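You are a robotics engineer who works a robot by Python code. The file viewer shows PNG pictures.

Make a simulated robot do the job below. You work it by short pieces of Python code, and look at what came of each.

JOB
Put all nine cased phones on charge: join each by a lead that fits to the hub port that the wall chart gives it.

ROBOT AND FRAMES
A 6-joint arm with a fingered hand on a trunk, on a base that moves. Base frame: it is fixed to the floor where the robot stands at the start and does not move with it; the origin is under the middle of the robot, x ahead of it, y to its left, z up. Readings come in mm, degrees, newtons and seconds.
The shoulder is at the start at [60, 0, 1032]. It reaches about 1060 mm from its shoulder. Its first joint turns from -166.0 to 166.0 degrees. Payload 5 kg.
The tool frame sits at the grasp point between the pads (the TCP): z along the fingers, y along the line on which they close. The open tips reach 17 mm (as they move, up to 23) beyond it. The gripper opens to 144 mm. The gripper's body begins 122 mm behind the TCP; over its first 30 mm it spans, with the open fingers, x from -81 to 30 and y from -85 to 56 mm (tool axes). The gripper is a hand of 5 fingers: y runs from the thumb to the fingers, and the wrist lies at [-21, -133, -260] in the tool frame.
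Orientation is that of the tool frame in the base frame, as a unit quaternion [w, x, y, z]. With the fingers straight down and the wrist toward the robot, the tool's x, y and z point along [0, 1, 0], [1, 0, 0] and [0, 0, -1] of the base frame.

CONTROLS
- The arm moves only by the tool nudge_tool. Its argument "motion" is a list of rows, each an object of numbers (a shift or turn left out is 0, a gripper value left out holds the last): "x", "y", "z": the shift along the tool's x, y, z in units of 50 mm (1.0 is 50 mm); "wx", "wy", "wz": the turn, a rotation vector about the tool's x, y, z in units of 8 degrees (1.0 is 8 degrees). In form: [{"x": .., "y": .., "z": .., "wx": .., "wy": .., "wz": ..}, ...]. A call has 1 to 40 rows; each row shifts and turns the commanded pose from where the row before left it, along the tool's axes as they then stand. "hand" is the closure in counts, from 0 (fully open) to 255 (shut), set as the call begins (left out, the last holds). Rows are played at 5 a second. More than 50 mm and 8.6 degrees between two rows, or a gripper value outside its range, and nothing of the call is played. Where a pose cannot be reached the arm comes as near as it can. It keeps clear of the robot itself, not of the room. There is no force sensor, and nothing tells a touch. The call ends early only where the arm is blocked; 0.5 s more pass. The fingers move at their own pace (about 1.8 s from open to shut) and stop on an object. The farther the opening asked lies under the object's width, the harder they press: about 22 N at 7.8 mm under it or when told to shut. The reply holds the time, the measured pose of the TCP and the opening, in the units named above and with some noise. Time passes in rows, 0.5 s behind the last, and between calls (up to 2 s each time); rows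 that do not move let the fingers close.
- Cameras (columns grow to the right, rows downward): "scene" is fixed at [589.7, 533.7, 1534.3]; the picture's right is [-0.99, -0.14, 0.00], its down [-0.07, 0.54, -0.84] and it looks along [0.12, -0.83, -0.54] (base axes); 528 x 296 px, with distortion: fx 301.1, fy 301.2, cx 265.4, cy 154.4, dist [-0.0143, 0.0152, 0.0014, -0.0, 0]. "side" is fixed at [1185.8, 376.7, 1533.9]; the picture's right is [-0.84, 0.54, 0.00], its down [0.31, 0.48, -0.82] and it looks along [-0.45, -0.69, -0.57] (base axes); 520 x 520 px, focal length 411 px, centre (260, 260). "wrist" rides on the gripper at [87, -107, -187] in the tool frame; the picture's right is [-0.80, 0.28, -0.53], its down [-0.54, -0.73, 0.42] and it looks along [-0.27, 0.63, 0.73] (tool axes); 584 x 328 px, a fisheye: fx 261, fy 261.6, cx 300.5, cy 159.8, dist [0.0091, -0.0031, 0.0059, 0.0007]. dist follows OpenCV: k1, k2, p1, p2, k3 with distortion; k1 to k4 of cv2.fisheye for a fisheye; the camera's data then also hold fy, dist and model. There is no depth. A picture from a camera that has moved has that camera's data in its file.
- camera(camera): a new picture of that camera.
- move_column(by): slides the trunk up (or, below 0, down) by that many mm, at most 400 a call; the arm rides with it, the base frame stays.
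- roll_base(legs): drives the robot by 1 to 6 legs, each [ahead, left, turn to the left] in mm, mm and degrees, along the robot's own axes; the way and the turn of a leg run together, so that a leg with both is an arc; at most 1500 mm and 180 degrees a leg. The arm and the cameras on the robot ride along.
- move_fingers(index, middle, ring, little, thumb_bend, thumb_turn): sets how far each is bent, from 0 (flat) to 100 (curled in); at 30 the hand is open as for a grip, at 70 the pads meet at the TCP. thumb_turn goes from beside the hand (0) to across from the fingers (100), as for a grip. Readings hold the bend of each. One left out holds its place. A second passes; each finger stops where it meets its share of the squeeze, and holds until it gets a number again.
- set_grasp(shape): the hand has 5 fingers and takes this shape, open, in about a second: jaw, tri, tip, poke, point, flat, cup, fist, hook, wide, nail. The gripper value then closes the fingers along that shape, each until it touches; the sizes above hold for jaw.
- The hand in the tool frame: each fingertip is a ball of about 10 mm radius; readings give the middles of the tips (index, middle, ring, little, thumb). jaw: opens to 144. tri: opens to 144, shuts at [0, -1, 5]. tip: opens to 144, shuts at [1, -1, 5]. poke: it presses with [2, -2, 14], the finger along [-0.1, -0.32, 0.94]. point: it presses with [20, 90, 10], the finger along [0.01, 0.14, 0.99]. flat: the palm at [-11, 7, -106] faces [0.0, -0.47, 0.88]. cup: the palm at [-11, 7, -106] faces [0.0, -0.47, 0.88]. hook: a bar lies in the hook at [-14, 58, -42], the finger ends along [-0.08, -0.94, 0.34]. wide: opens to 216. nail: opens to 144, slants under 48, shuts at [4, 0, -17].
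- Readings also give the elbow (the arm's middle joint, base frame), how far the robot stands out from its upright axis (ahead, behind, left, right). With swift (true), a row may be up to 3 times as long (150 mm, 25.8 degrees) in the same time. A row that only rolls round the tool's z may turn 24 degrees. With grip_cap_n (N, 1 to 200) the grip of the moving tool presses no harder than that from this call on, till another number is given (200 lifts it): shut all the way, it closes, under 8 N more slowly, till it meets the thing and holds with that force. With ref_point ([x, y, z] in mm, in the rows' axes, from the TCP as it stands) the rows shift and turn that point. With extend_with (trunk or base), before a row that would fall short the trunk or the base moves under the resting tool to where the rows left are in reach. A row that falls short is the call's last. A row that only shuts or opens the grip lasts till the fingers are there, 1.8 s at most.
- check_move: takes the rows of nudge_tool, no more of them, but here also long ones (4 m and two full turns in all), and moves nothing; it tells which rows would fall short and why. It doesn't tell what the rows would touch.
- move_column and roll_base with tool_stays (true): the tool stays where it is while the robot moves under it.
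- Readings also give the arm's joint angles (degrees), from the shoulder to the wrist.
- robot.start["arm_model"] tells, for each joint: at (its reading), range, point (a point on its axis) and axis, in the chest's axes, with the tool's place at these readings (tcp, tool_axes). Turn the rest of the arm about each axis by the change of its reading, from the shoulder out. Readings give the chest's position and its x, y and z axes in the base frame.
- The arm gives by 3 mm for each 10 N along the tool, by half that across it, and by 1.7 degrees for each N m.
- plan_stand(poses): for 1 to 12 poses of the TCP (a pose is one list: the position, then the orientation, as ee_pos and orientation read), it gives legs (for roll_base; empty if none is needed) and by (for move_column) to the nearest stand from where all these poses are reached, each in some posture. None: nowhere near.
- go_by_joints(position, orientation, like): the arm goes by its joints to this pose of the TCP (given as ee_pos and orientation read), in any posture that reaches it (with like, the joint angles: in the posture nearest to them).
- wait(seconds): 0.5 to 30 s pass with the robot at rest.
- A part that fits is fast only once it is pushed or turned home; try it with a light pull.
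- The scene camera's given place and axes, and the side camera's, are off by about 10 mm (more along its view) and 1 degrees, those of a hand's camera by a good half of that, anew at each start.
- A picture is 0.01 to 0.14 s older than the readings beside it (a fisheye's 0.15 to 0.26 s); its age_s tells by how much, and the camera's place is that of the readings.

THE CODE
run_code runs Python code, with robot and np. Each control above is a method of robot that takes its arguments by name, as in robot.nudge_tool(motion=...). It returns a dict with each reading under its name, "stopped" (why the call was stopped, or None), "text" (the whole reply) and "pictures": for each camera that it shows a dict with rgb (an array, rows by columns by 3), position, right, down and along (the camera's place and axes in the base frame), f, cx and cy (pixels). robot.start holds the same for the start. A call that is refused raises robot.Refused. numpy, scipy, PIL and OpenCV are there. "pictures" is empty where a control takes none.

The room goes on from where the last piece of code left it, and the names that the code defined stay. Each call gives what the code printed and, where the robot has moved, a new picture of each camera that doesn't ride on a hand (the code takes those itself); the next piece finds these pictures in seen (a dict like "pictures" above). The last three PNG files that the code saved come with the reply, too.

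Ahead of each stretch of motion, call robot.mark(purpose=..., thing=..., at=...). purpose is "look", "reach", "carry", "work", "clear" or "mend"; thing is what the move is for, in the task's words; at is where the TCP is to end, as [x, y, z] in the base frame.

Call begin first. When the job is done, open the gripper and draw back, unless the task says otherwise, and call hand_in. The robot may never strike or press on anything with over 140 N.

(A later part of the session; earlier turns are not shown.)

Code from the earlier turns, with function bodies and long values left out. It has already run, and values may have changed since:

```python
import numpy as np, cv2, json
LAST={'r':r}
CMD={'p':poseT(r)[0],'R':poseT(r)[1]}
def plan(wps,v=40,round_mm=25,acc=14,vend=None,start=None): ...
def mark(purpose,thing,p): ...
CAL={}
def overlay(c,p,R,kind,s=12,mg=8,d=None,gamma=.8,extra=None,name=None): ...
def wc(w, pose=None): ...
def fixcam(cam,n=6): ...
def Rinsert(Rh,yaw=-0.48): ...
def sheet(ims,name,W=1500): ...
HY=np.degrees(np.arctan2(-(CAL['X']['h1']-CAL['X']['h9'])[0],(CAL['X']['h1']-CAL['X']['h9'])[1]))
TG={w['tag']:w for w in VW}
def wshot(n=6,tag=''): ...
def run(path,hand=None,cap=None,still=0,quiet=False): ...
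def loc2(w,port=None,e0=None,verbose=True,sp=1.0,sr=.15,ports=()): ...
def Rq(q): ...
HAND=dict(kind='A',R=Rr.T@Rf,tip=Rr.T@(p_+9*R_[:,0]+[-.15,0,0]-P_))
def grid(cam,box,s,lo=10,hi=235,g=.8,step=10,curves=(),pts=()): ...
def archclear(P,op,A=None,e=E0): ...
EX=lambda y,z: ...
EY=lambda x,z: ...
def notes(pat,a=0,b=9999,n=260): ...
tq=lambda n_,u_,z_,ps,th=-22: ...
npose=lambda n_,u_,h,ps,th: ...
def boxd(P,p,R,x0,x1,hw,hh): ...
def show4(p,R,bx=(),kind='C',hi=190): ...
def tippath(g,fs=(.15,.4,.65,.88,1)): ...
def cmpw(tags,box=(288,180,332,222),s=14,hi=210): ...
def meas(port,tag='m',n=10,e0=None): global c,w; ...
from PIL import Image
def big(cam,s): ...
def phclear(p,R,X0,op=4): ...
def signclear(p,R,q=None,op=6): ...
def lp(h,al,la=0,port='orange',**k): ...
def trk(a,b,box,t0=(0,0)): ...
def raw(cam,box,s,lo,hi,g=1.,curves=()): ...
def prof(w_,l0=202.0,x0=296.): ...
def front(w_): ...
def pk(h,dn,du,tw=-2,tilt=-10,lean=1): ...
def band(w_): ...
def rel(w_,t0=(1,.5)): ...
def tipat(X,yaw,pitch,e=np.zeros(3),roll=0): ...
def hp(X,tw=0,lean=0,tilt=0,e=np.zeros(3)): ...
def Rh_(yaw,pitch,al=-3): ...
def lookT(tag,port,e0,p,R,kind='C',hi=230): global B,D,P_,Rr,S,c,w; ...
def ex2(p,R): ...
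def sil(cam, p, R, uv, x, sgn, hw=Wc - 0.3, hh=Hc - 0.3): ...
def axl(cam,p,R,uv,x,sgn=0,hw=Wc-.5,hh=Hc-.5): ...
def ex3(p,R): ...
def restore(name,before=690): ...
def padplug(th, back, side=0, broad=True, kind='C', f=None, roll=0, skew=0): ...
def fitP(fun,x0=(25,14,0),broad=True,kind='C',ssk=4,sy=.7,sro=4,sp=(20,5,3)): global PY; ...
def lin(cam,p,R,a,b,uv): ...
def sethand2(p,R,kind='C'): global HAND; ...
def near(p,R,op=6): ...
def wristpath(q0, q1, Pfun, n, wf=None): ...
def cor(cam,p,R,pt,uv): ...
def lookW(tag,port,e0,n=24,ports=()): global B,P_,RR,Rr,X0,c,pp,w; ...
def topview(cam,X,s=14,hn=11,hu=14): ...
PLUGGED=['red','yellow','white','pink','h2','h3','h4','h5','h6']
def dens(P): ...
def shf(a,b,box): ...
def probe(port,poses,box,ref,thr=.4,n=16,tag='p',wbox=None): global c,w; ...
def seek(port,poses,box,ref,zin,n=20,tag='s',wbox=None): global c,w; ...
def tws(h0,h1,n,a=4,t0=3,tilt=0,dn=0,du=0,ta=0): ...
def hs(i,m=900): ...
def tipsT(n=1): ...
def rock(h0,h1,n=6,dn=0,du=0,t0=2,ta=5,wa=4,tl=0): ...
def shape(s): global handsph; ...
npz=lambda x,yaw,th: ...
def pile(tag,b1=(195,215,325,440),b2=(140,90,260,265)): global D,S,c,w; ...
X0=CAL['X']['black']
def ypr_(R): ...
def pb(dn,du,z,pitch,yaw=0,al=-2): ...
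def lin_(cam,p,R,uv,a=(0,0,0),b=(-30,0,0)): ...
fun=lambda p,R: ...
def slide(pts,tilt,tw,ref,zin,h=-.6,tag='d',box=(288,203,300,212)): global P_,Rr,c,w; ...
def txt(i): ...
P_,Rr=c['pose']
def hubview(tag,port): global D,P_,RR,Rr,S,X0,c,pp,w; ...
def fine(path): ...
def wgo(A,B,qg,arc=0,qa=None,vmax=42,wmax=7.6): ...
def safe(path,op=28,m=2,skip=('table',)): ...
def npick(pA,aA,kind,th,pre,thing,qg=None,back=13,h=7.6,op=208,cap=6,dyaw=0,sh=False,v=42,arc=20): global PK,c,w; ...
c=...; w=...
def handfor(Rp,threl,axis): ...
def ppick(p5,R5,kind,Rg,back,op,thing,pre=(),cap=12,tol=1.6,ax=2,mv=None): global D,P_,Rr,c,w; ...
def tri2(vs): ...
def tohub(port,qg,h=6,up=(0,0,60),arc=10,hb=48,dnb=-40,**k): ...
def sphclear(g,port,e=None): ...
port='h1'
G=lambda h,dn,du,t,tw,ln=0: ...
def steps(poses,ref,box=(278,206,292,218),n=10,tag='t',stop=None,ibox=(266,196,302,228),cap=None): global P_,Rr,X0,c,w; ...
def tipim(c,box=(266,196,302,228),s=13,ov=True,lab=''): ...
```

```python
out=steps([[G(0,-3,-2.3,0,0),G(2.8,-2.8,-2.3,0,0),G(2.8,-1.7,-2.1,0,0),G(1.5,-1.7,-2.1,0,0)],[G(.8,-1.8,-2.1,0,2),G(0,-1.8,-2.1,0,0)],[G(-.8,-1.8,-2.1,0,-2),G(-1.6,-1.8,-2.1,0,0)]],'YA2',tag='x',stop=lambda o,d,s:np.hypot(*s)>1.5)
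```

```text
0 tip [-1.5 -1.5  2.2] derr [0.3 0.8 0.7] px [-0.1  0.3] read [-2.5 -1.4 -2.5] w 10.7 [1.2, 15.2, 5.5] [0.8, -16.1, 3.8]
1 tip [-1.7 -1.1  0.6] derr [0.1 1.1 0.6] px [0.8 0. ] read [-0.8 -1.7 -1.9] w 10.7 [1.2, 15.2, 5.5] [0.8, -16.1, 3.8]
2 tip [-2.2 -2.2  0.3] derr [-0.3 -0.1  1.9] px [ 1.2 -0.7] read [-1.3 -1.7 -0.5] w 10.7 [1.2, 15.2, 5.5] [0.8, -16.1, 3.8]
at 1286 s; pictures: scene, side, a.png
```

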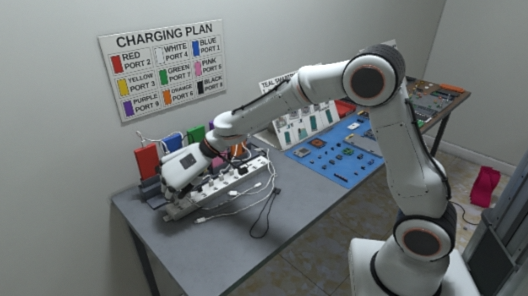

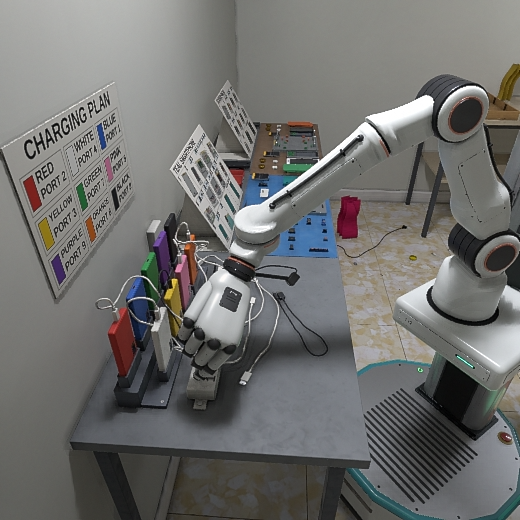

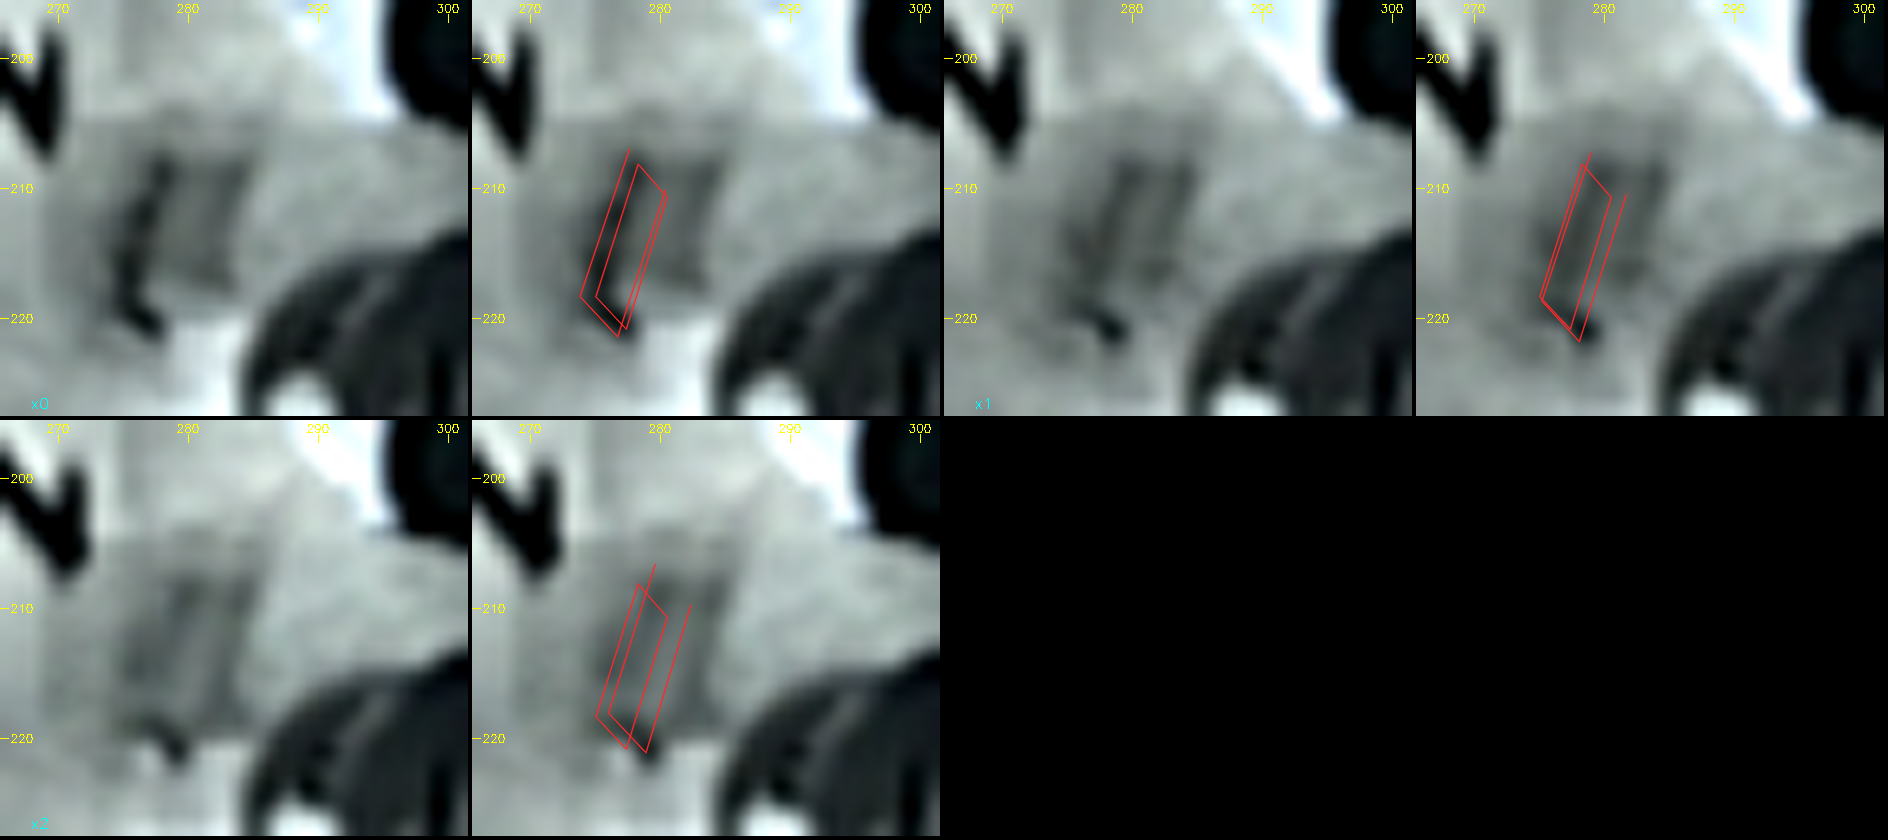

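```python
out=steps([rock(-1.6,-4.6,4,-2.2,-2.0,t0=0,ta=2,wa=3),rock(-4.6,-6.6,4,-2.2,-2.0,t0=0,ta=2,wa=3)],'YA2',tag='y',cap=15,stop=lambda o,d,s:np.hypot(*s)>2.6)
```

```text
0 tip [-1.9 -1.  -4. ] derr [0.2 1.  0.6] px [1.7 0.1] read [-1.3 -2.7  0.1] w 11.1 [1.2, 15.2, 5.5] [0.1, -15.1, 3.0]
1 tip [-2.  -0.5 -6. ] derr [0.2 1.7 0.6] px [2.1 0. ] read [ 0.  -2.   1.8] w 11.1 [1.2, 15.2, 5.5] [0.1, -15.1, 3.0]
at 1288 s; pictures: scene, side, a.png
```

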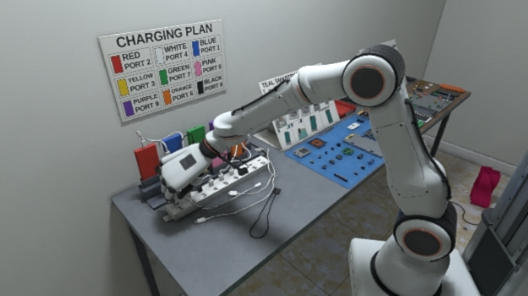

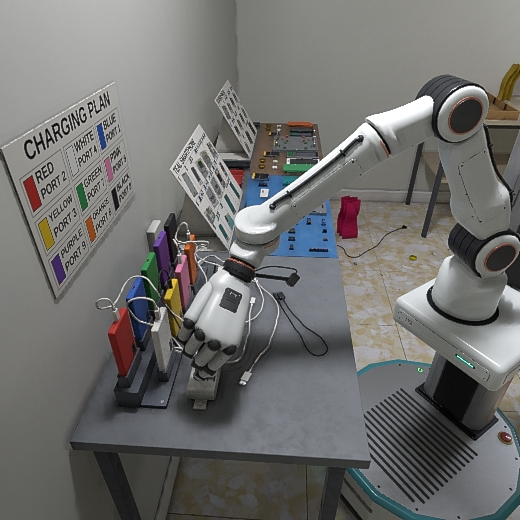

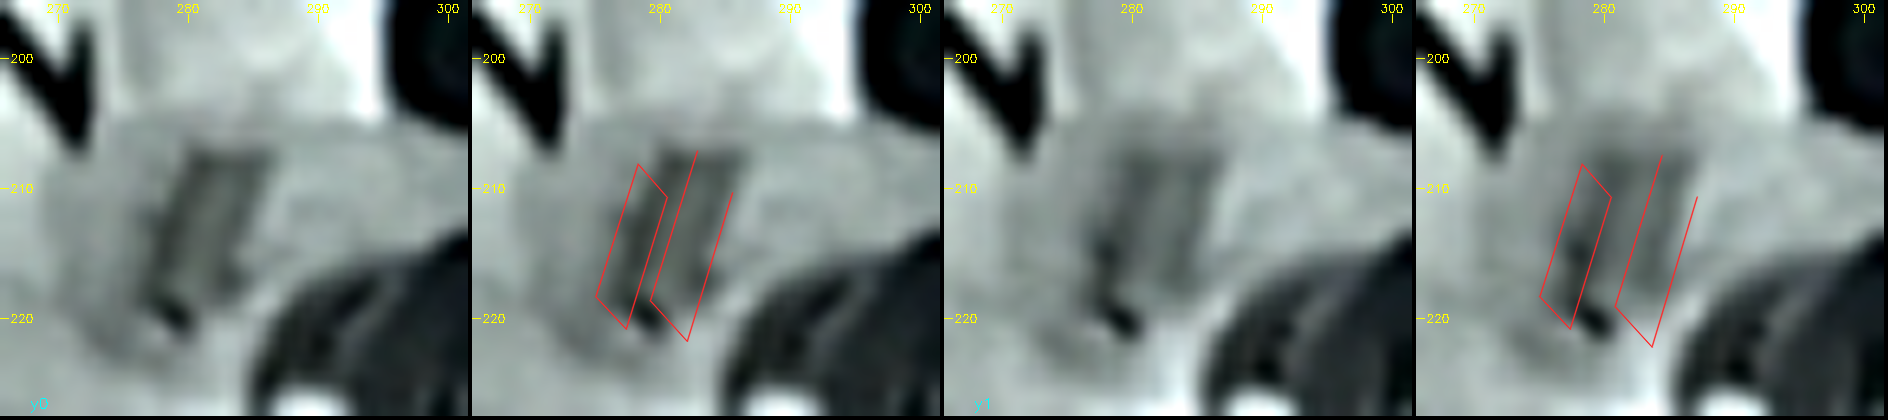

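```python
ERR=np.array([0,-2.0,-2.2]); print(sphclear(G(-1,-2,-3.8,6,0),'h2'))
out=steps([[G(-2,-2.2,-2.2,0,0),G(1.5,-2.2,-2.2,2,0),G(2,-2.1,-2.2,6,0)],[G(.4,-2.1,-2.2,6,0),G(-.6,-2.1,-2.3,6,0)],[G(-.8,-2.1,-3.3,6,1.5),G(-1.0,-2.1,-4.3,6,0)],[G(-1.6,-2.1,-4.3,3,-1.5),G(-2.4,-2.1,-4.0,0,0)]],'YA2',tag='z',cap=12)
```

```text
(np.float64(1.0), 12, np.float64(2.8), 14)
0 tip [-1.8 -0.8  1.8] derr [ 0.3  1.7 -0.2] px [-0.3  0.4] read [-1.3 -1.7 -2.2] w 10.8 [1.2, 15.2, 5.5] [2.1, -16.2, 4.4]
1 tip [-1.6 -1.9  0.7] derr [0.5 0.7 1.3] px [0. 0.] read [-1.  -2.1 -0.5] w 10.8 [0.4, 15.4, 6.1] [2.1, -16.2, 4.4]
2 tip [-1.9 -4.9  0.9] derr [ 0.3 -0.6  1.9] px [ 0.7 -0.4] read [-1.1 -2.4 -2.5] w 11.1 [0.4, 15.4, 6.1] [1.5, -15.5, 4.3]
3 tip [-3.1 -3.7 -0.1] derr [-1.   0.3  2.3] px [ 1.6 -0.5] read [-0.1 -2.  -0.5] w 11.2 [0.4, 15.4, 6.1] [1.5, -15.5, 4.3]
at 1291 s; pictures: scene, side, a.png
```

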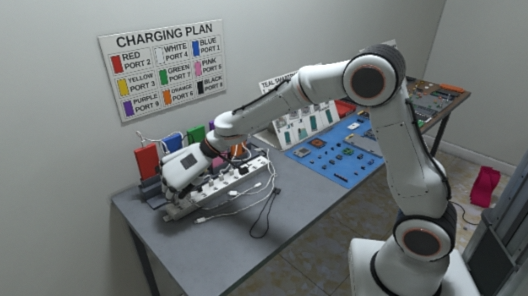

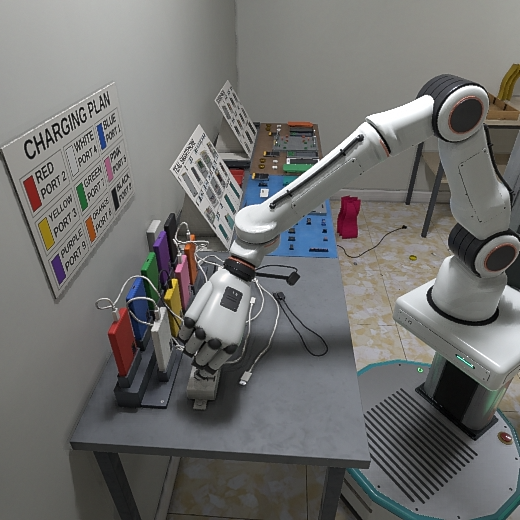

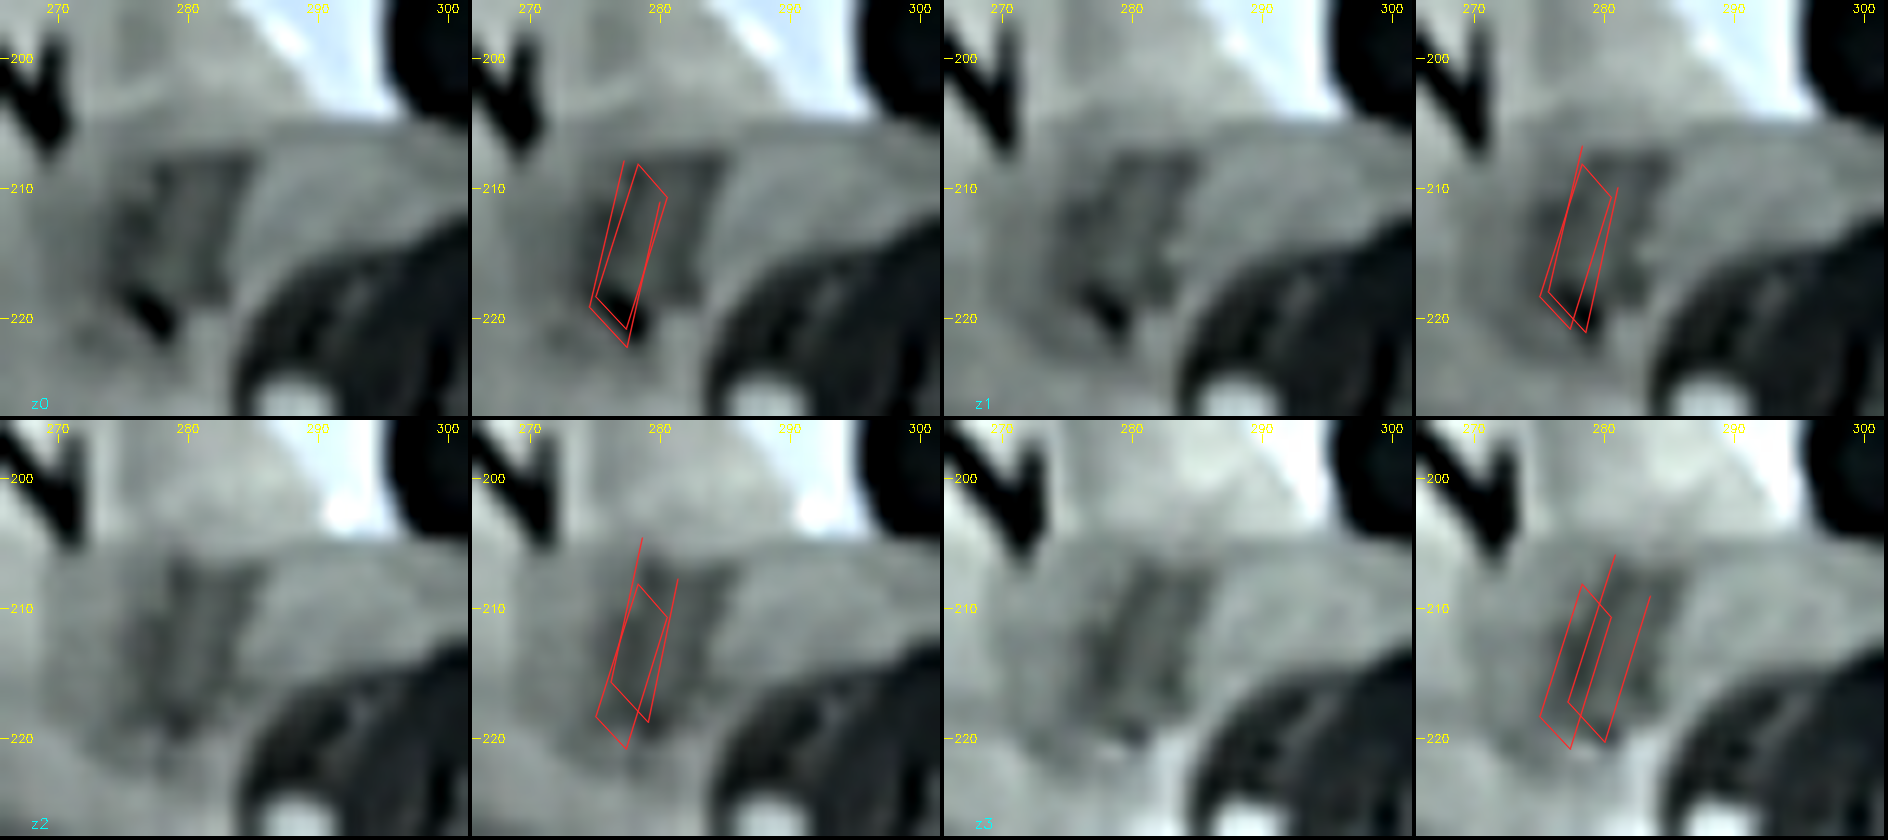

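```python
def steps(poses,ref,box=(278,206,292,218),n=10,tag='t',stop=None,ibox=(266,196,302,228),cap=None):
    global w,c,P_,Rr,X0
    X0=CAL['X'][port]; ims=[]; out=[]
    for i,g in enumerate(poses):
        run(g if isinstance(g,list) else [g],quiet=True,cap=cap); w=wshot(n,'%s%d'%(tag,i)); rd=wc(w)['pose'][0]-CMD['p']; c=loc2(w,port,e0=np.array([ERR[0],ERR[1],max(ERR[2],(ERR[2]+rd[2])/2+.5)]),verbose=False); P_,Rr=c['pose']; o=P_+Rr@HAND['tip']-X0; s=shf(TG[ref],w,box); f=LAST['r']['fingertips']
        print(i,'tip',o.round(1),'derr',(c['err']-ERR).round(1),'px',s.round(1),'read-ERR',(rd-ERR).round(1),'w',LAST['r']['gripper_width'],f[0],f[4]); ims+=[tipim(c,ibox,ov=False,lab='%s%d'%(tag,i)),tipim(c,ibox)]; out.append((o,c['err']-ERR,s))
        if stop and stop(o,c['err']-ERR,s): break
    sheet(ims[-12:],'a.png',1900); return out
out=steps([[G(-2.4,-1.4,-3.9,0,3),G(-2.8,-1,-3.7,0,-3),G(-3.2,-1.2,-3.6,0,2),G(-3.6,-1.3,-3.6,0,0)],rock(-3.6,-6,4,-1.4,-3.6,t0=0,ta=2,wa=3)],'YA2',tag='a',cap=15,stop=lambda o,d,s:np.hypot(*s)>2.6)
```

```text
0 tip [-0.8 -4.5 -0.8] derr [ 0.4 -0.8  2.8] px [ 1.6 -1.4] read-ERR [-0.8  1.   3.6] w 11.6 [0.4, 15.4, 6.1] [1.5, -15.5, 4.3]
1 tip [-2.1 -3.2 -0.9] derr [-0.8  0.5  5. ] px [ 2.4 -0.9] read-ERR [-1.6  0.4  5.3] w 11.8 [0.4, 15.4, 6.1] [0.7, -16.8, 3.9]
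at 1294 s; pictures: scene, side, a.png
```

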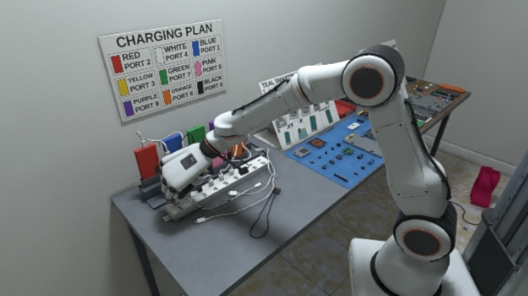

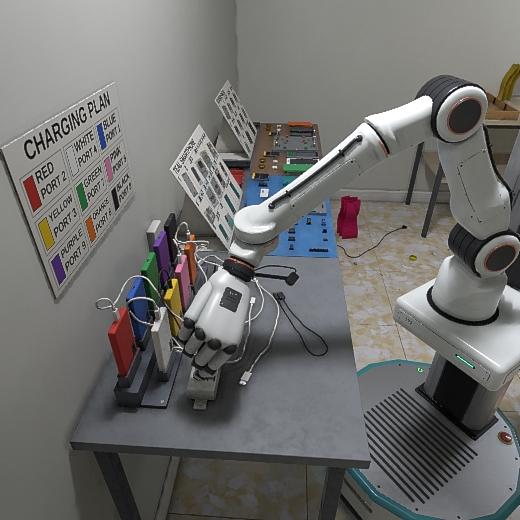

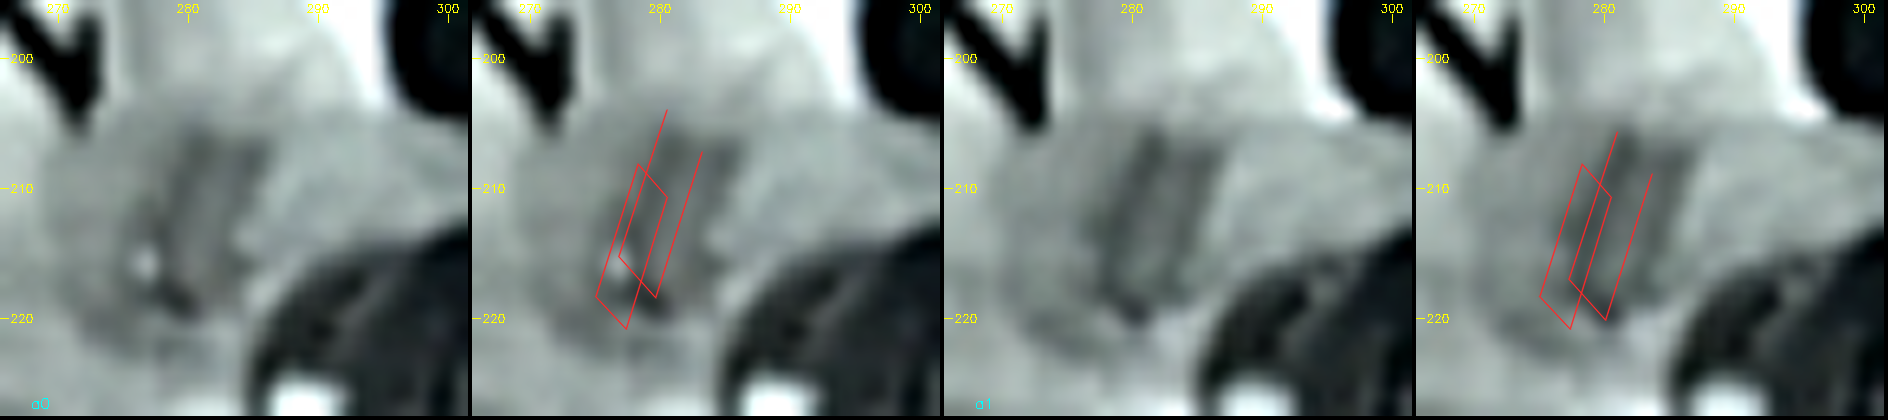

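```python
out=steps([rock(-5.5,-7.5,6,-1.6,-2.7,t0=0,ta=3,wa=4),rock(-7.5,-9.5,6,-1.6,-2.7,t0=0,ta=3,wa=4)],'YA2',tag='b',cap=16,stop=lambda o,d,s:s[0]>4.2,ibox=(266,192,322,228))
```

```text
0 tip [-2.3 -2.6 -5.2] derr [-0.7  0.1  2.3] px [-3.9  1.5] read-ERR [-1.7  0.4  2.6] w 11.1 [0.4, 15.4, 6.1] [1.0, -15.5, 3.7]
1 tip [-1.6 -2.7 -6.4] derr [-0.   0.1  3. ] px [-3.4  1.7] read-ERR [-2.4 -0.   3.8] w 11.1 [0.4, 15.4, 6.1] [1.0, -15.5, 3.7]
at 1297 s; pictures: scene, side, a.png
```

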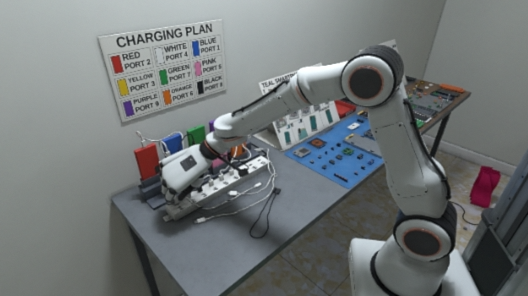

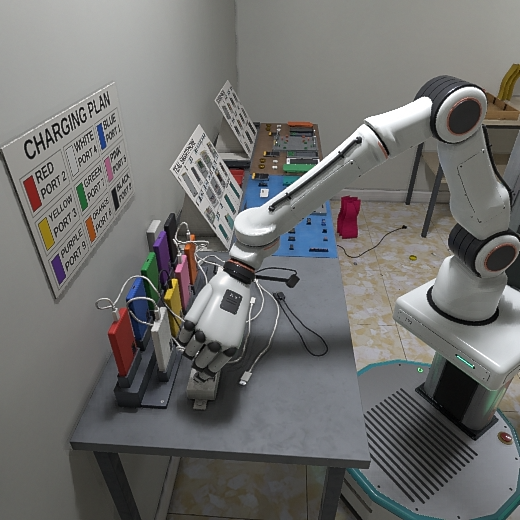

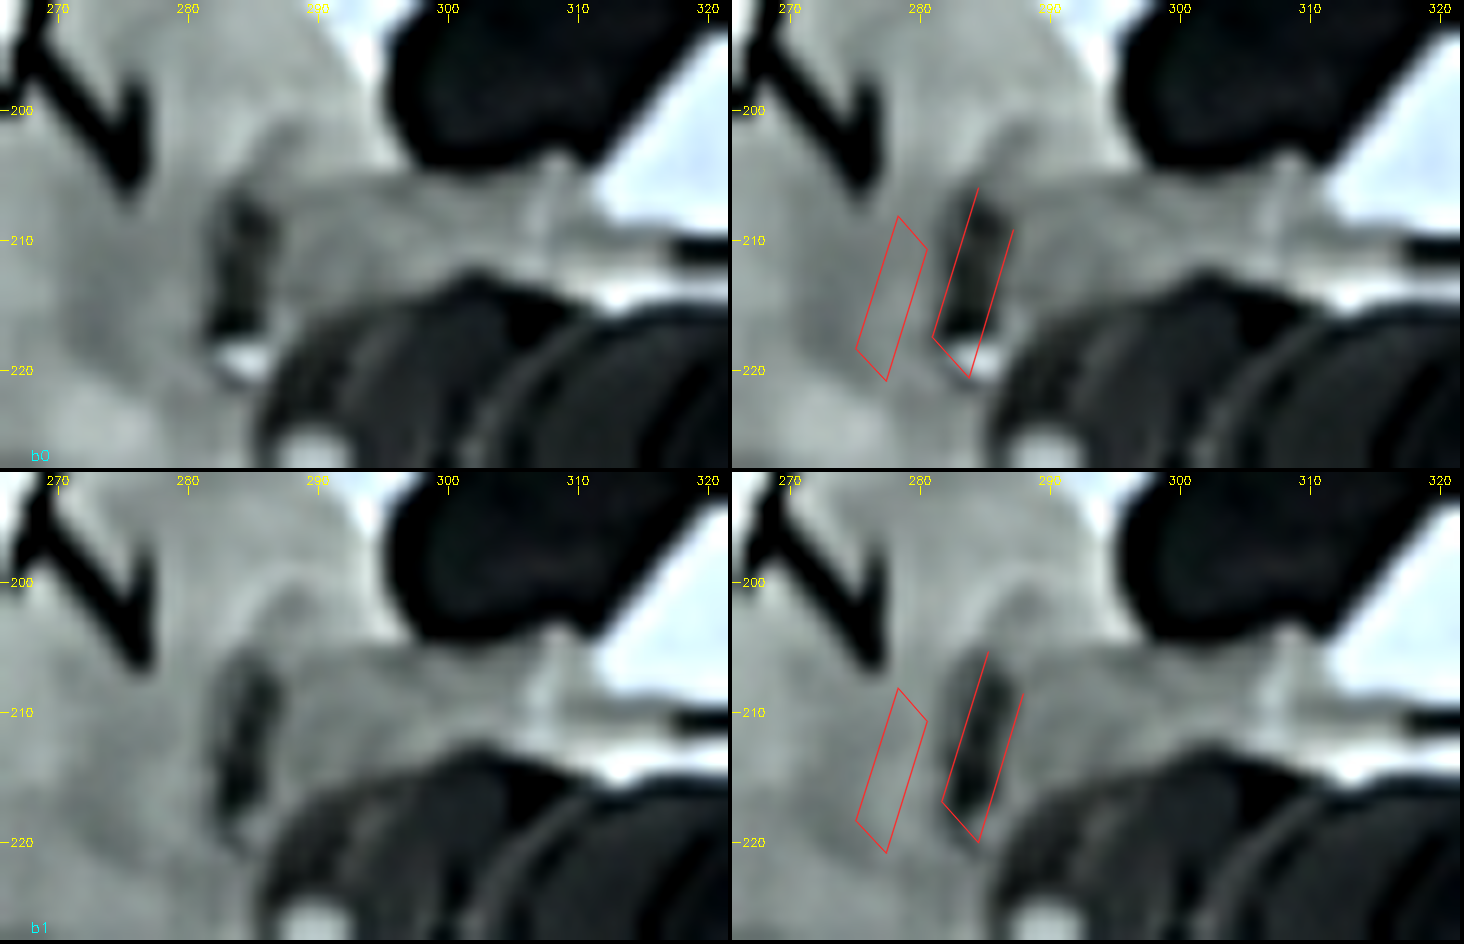

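```python
out=steps([rock(-9.5,-12.5,6,-1.6,-2.7,t0=0,ta=2.5,wa=4),rock(-12.5,-14.8,6,-1.6,-2.7,t0=0,ta=2,wa=3)],'YA2',box=(303,205,318,215),tag='c',ibox=(266,192,322,228))
```

```text
0 tip [-1.5 -3.  -7.3] derr [ 0.  -0.3  5.2] px [ 2.  -1.6] read-ERR [-2.6 -0.3  5.1] w 11.0 [0.4, 15.4, 6.1] [0.6, -14.8, 3.6]
1 tip [ -2.1  -3.3 -10.4] derr [-0.6 -0.5  4.4] px [ 1.5 -1.5] read-ERR [-2.4 -0.   4.2] w 10.7 [0.4, 15.4, 6.1] [0.6, -14.8, 3.6]
at 1300 s; pictures: scene, side, a.png
```

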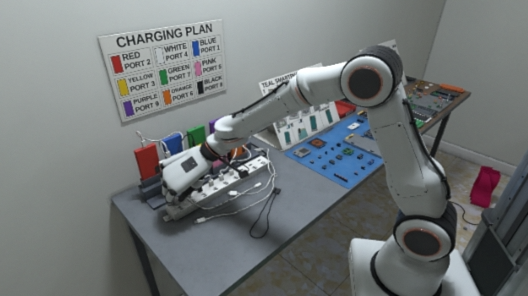

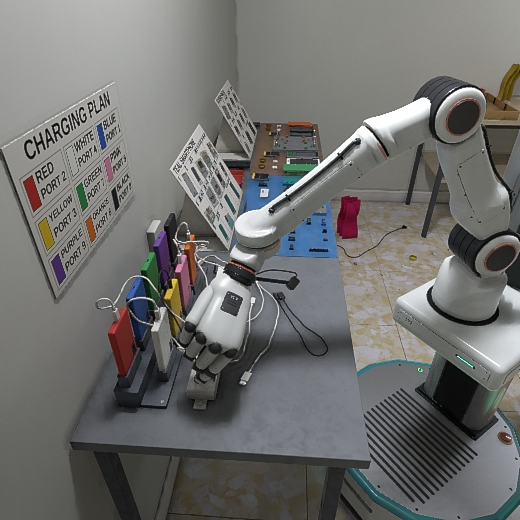

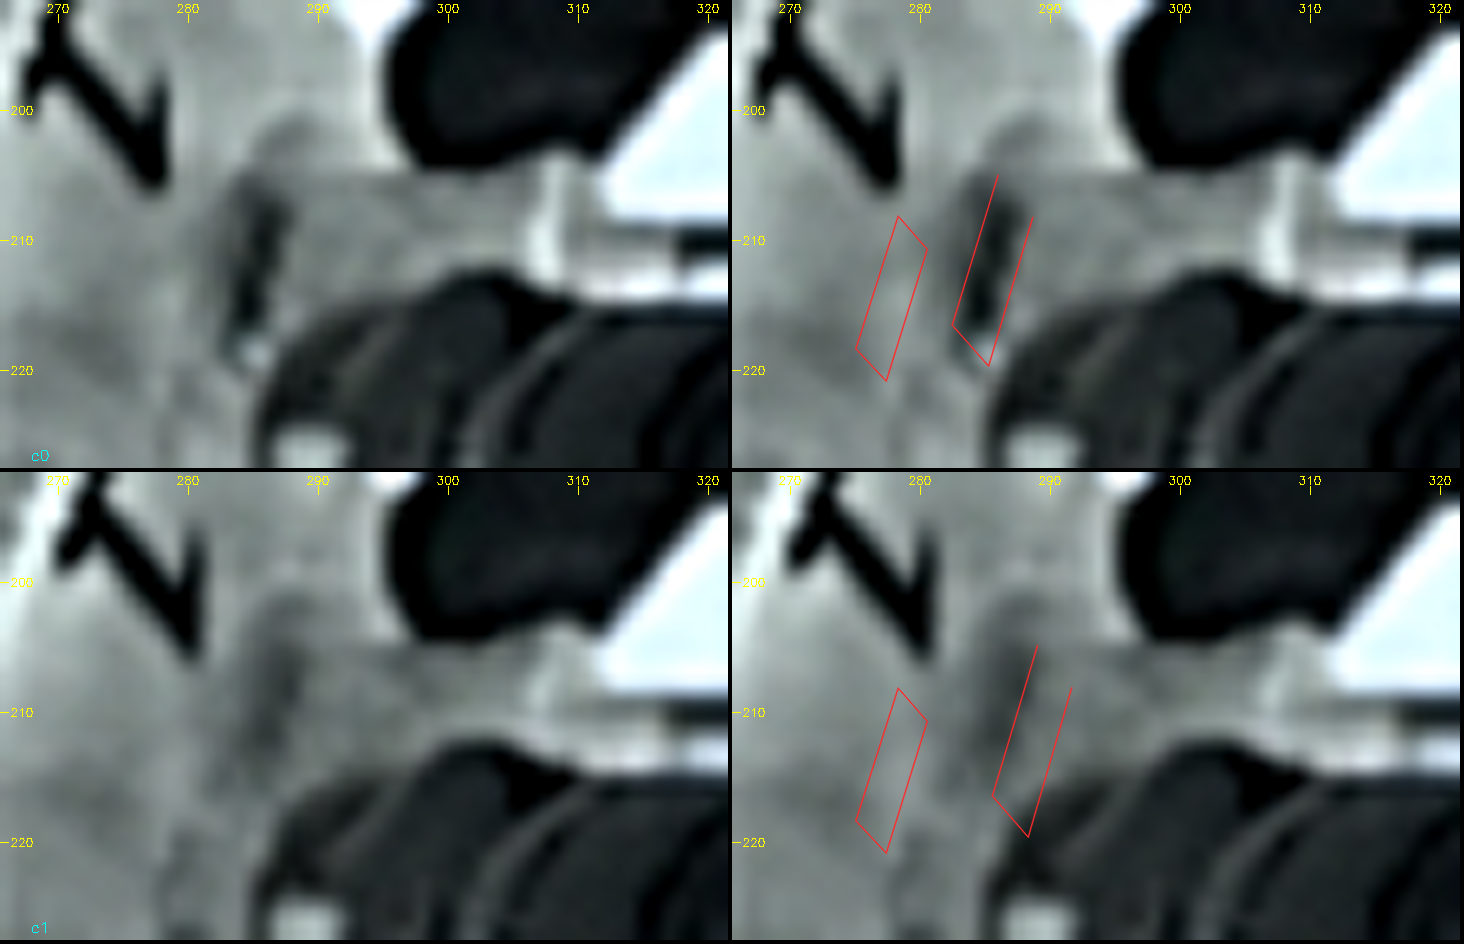

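```python
out=steps([rock(-14.8,-17,4,-1.7,-2.7,t0=0,ta=1.5,wa=2),[G(-12,-1.8,-2.7,0,0),G(-9.5,-1.9,-2.7,0,0),G(-7.6,-2,-2.7,0,0)]],'YA2',box=(303,205,318,215),tag='d',ibox=(266,192,322,228))
run([G(-8.8,-2,-2.4,0,0)],hand=224,still=2,quiet=True); p0,R0=CMD['p'].copy(),CMD['R'].copy()
path=plan([(p0-R0[:,2]*22+[-6,0,0],R0),(p0-R0[:,2]*50+[-55,0,10],R0)],v=22,acc=8,round_mm=12); mark('clear','hub plug in port 1',path[-1][0]); run(path,quiet=True,still=1)
w=wshot(14,'h1done'); c=loc2(w,'h1',e0=ERR); D=fixcam('side',20); S=fixcam('scene',16); X0=CAL['X']['h1']; Rv_=Rinsert(np.eye(3),HY); print(PLUGGED)
sheet([overlay(c,X0,Rv_,'A',s=9,mg=8,gamma=.8),overlay(D,X0,Rv_,'A',s=16,mg=6,gamma=1),grid(D,(170,240,340,420),5,step=20)],'b.png',1960)
```

```text
0 tip [ -1.7  -1.5 -10.2] derr [-0.2  1.2  6.8] px [ 1.9 -1.5] read-ERR [-1.1 -0.   5.8] w 10.7 [0.4, 15.4, 6.1] [-0.1, -14.7, 3.3]
1 tip [-2.5 -2.5 -7. ] derr [-0.6  0.3  0.5] px [ 1.1 -1. ] read-ERR [-1.8 -0.2 -2.1] w 10.5 [0.4, 15.4, 6.1] [0.7, -15.9, 3.5]
loc-cmd [-1.09 -2.4  -1.46] [-0.31 -0.21  0.46] read-cmd [-3.22 -2.14 -1.32] sd [0.71 0.37 0.55] {'redL1': 0.5, 'redR1': -0.0, 'redT': 0.6, 'blueL1': 0.1, 'whiteR0': -0.4, 'whiteT': -0.1, 'h2bF': -0.8, 'h2bN': -0.2, 'h3bF': -0.3, 'h3bN': 0.8, 'hub420': -0.2} {}
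['red', 'yellow', 'white', 'pink', 'h2', 'h3', 'h4', 'h5', 'h6', 'orange']
at 1305 s; pictures: scene, side, a.png, b.png
```

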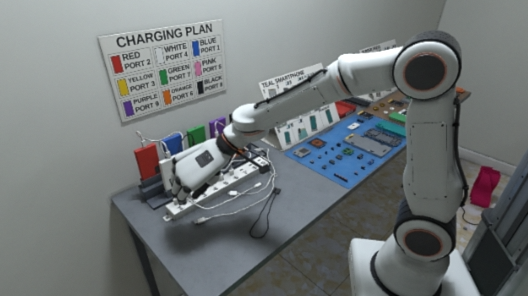

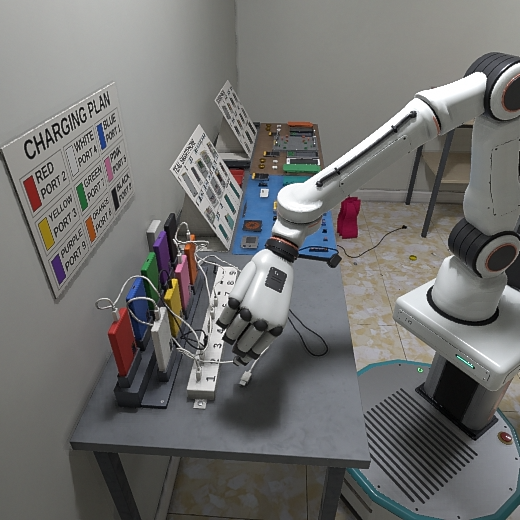

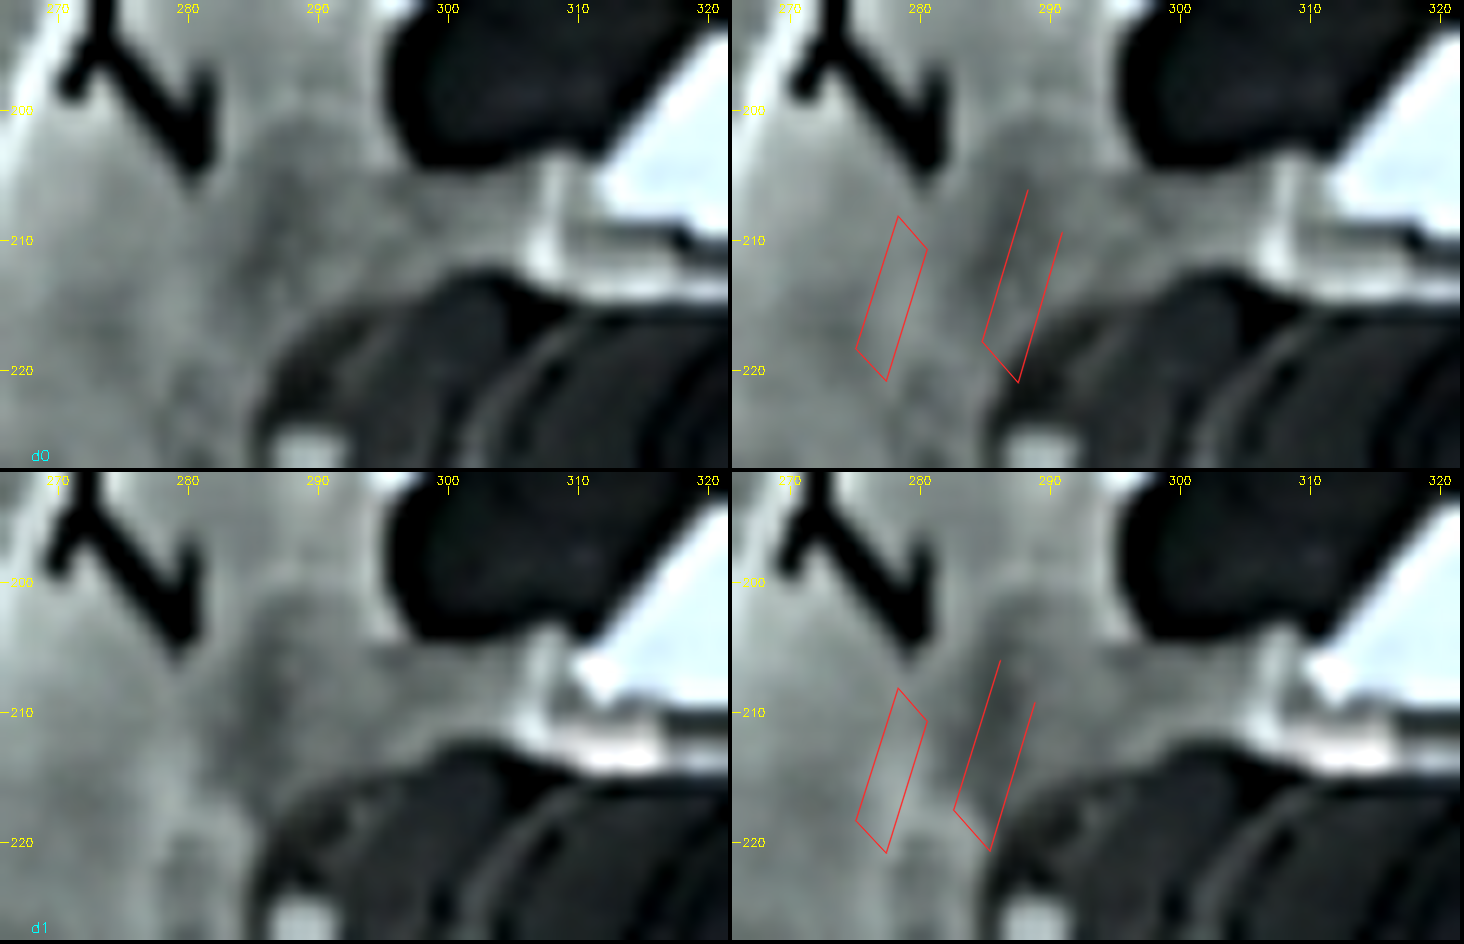

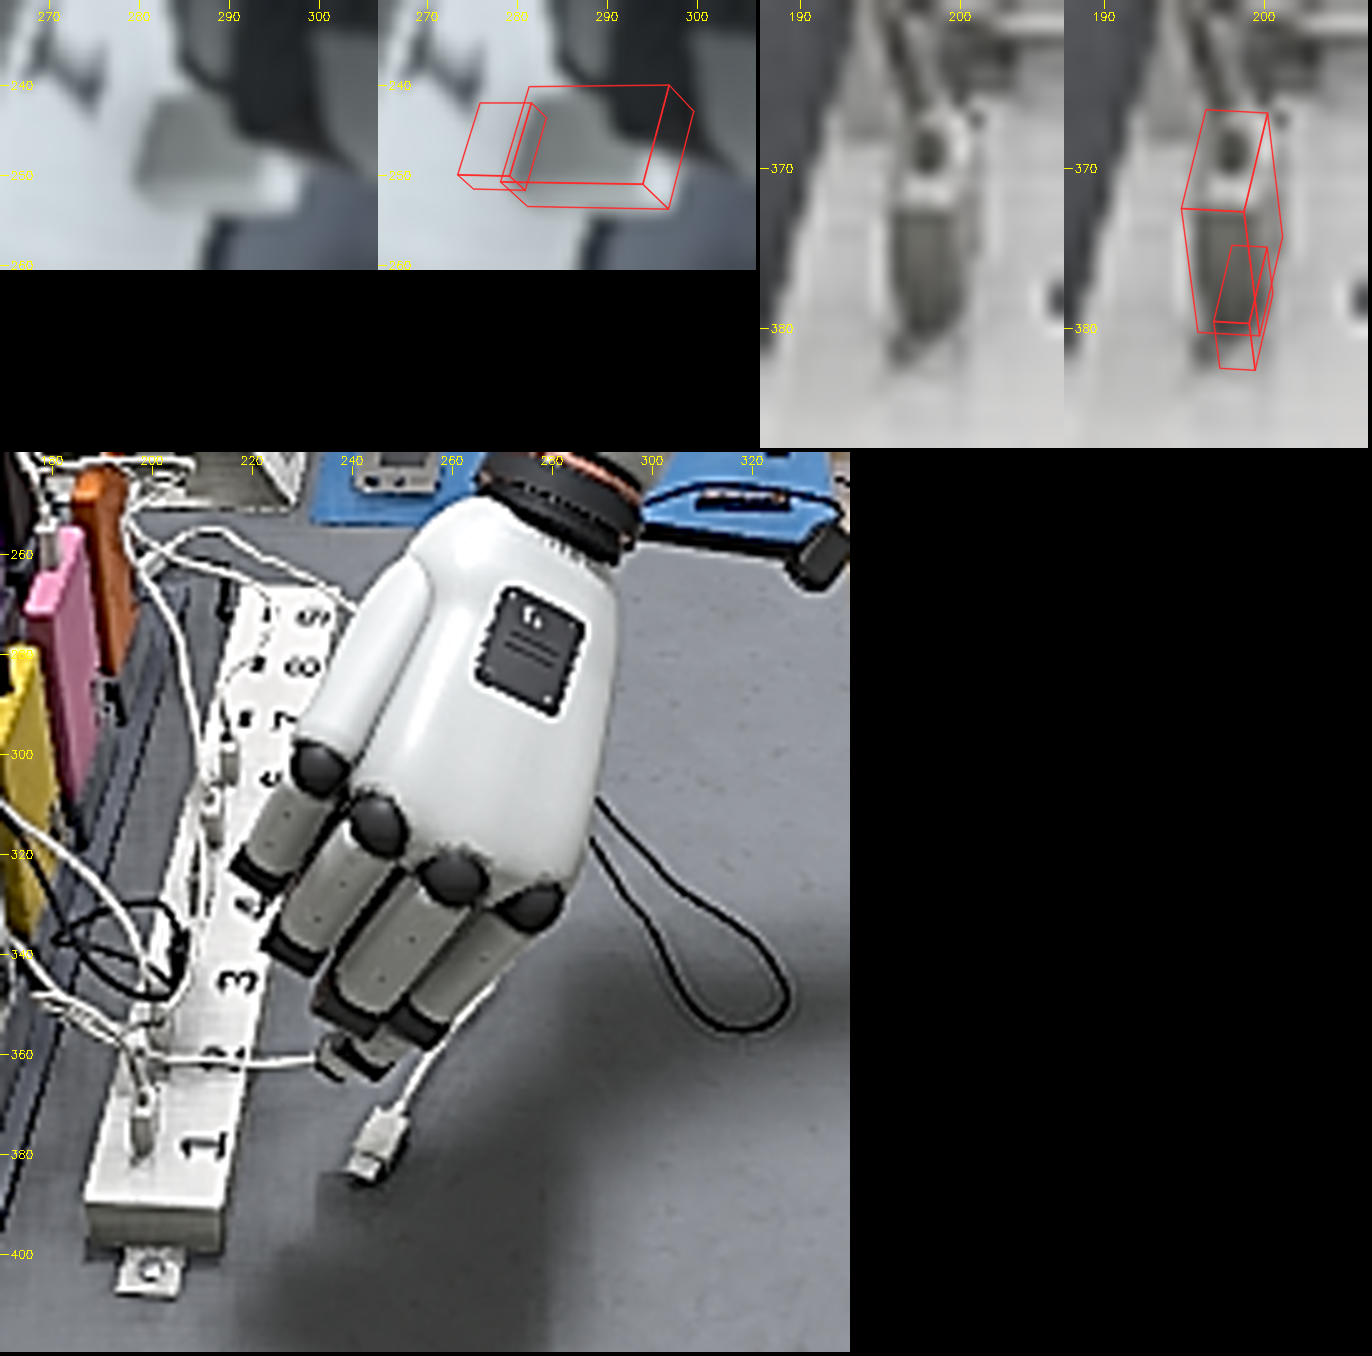

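```python
PLUGGED.append('h1')
Image.fromarray(grid(c,(120,120,460,328),5,g=.7,step=20)).save('a.png'); Image.fromarray(grid(S,(140,130,310,245),10,step=20)).save('b.png')
f=np.array(LAST['r']['fingertips']); print((f@c['pose'][1].T+c['pose'][0]).round(0))
```

```text
[[ 784.  489.  943.]
 [ 761.  459. 1011.]
 [ 777.  453. 1031.]
 [ 785.  449. 1048.]
 [ 784.  450.  941.]]
at 1305 s; pictures: a.png, b.png
```

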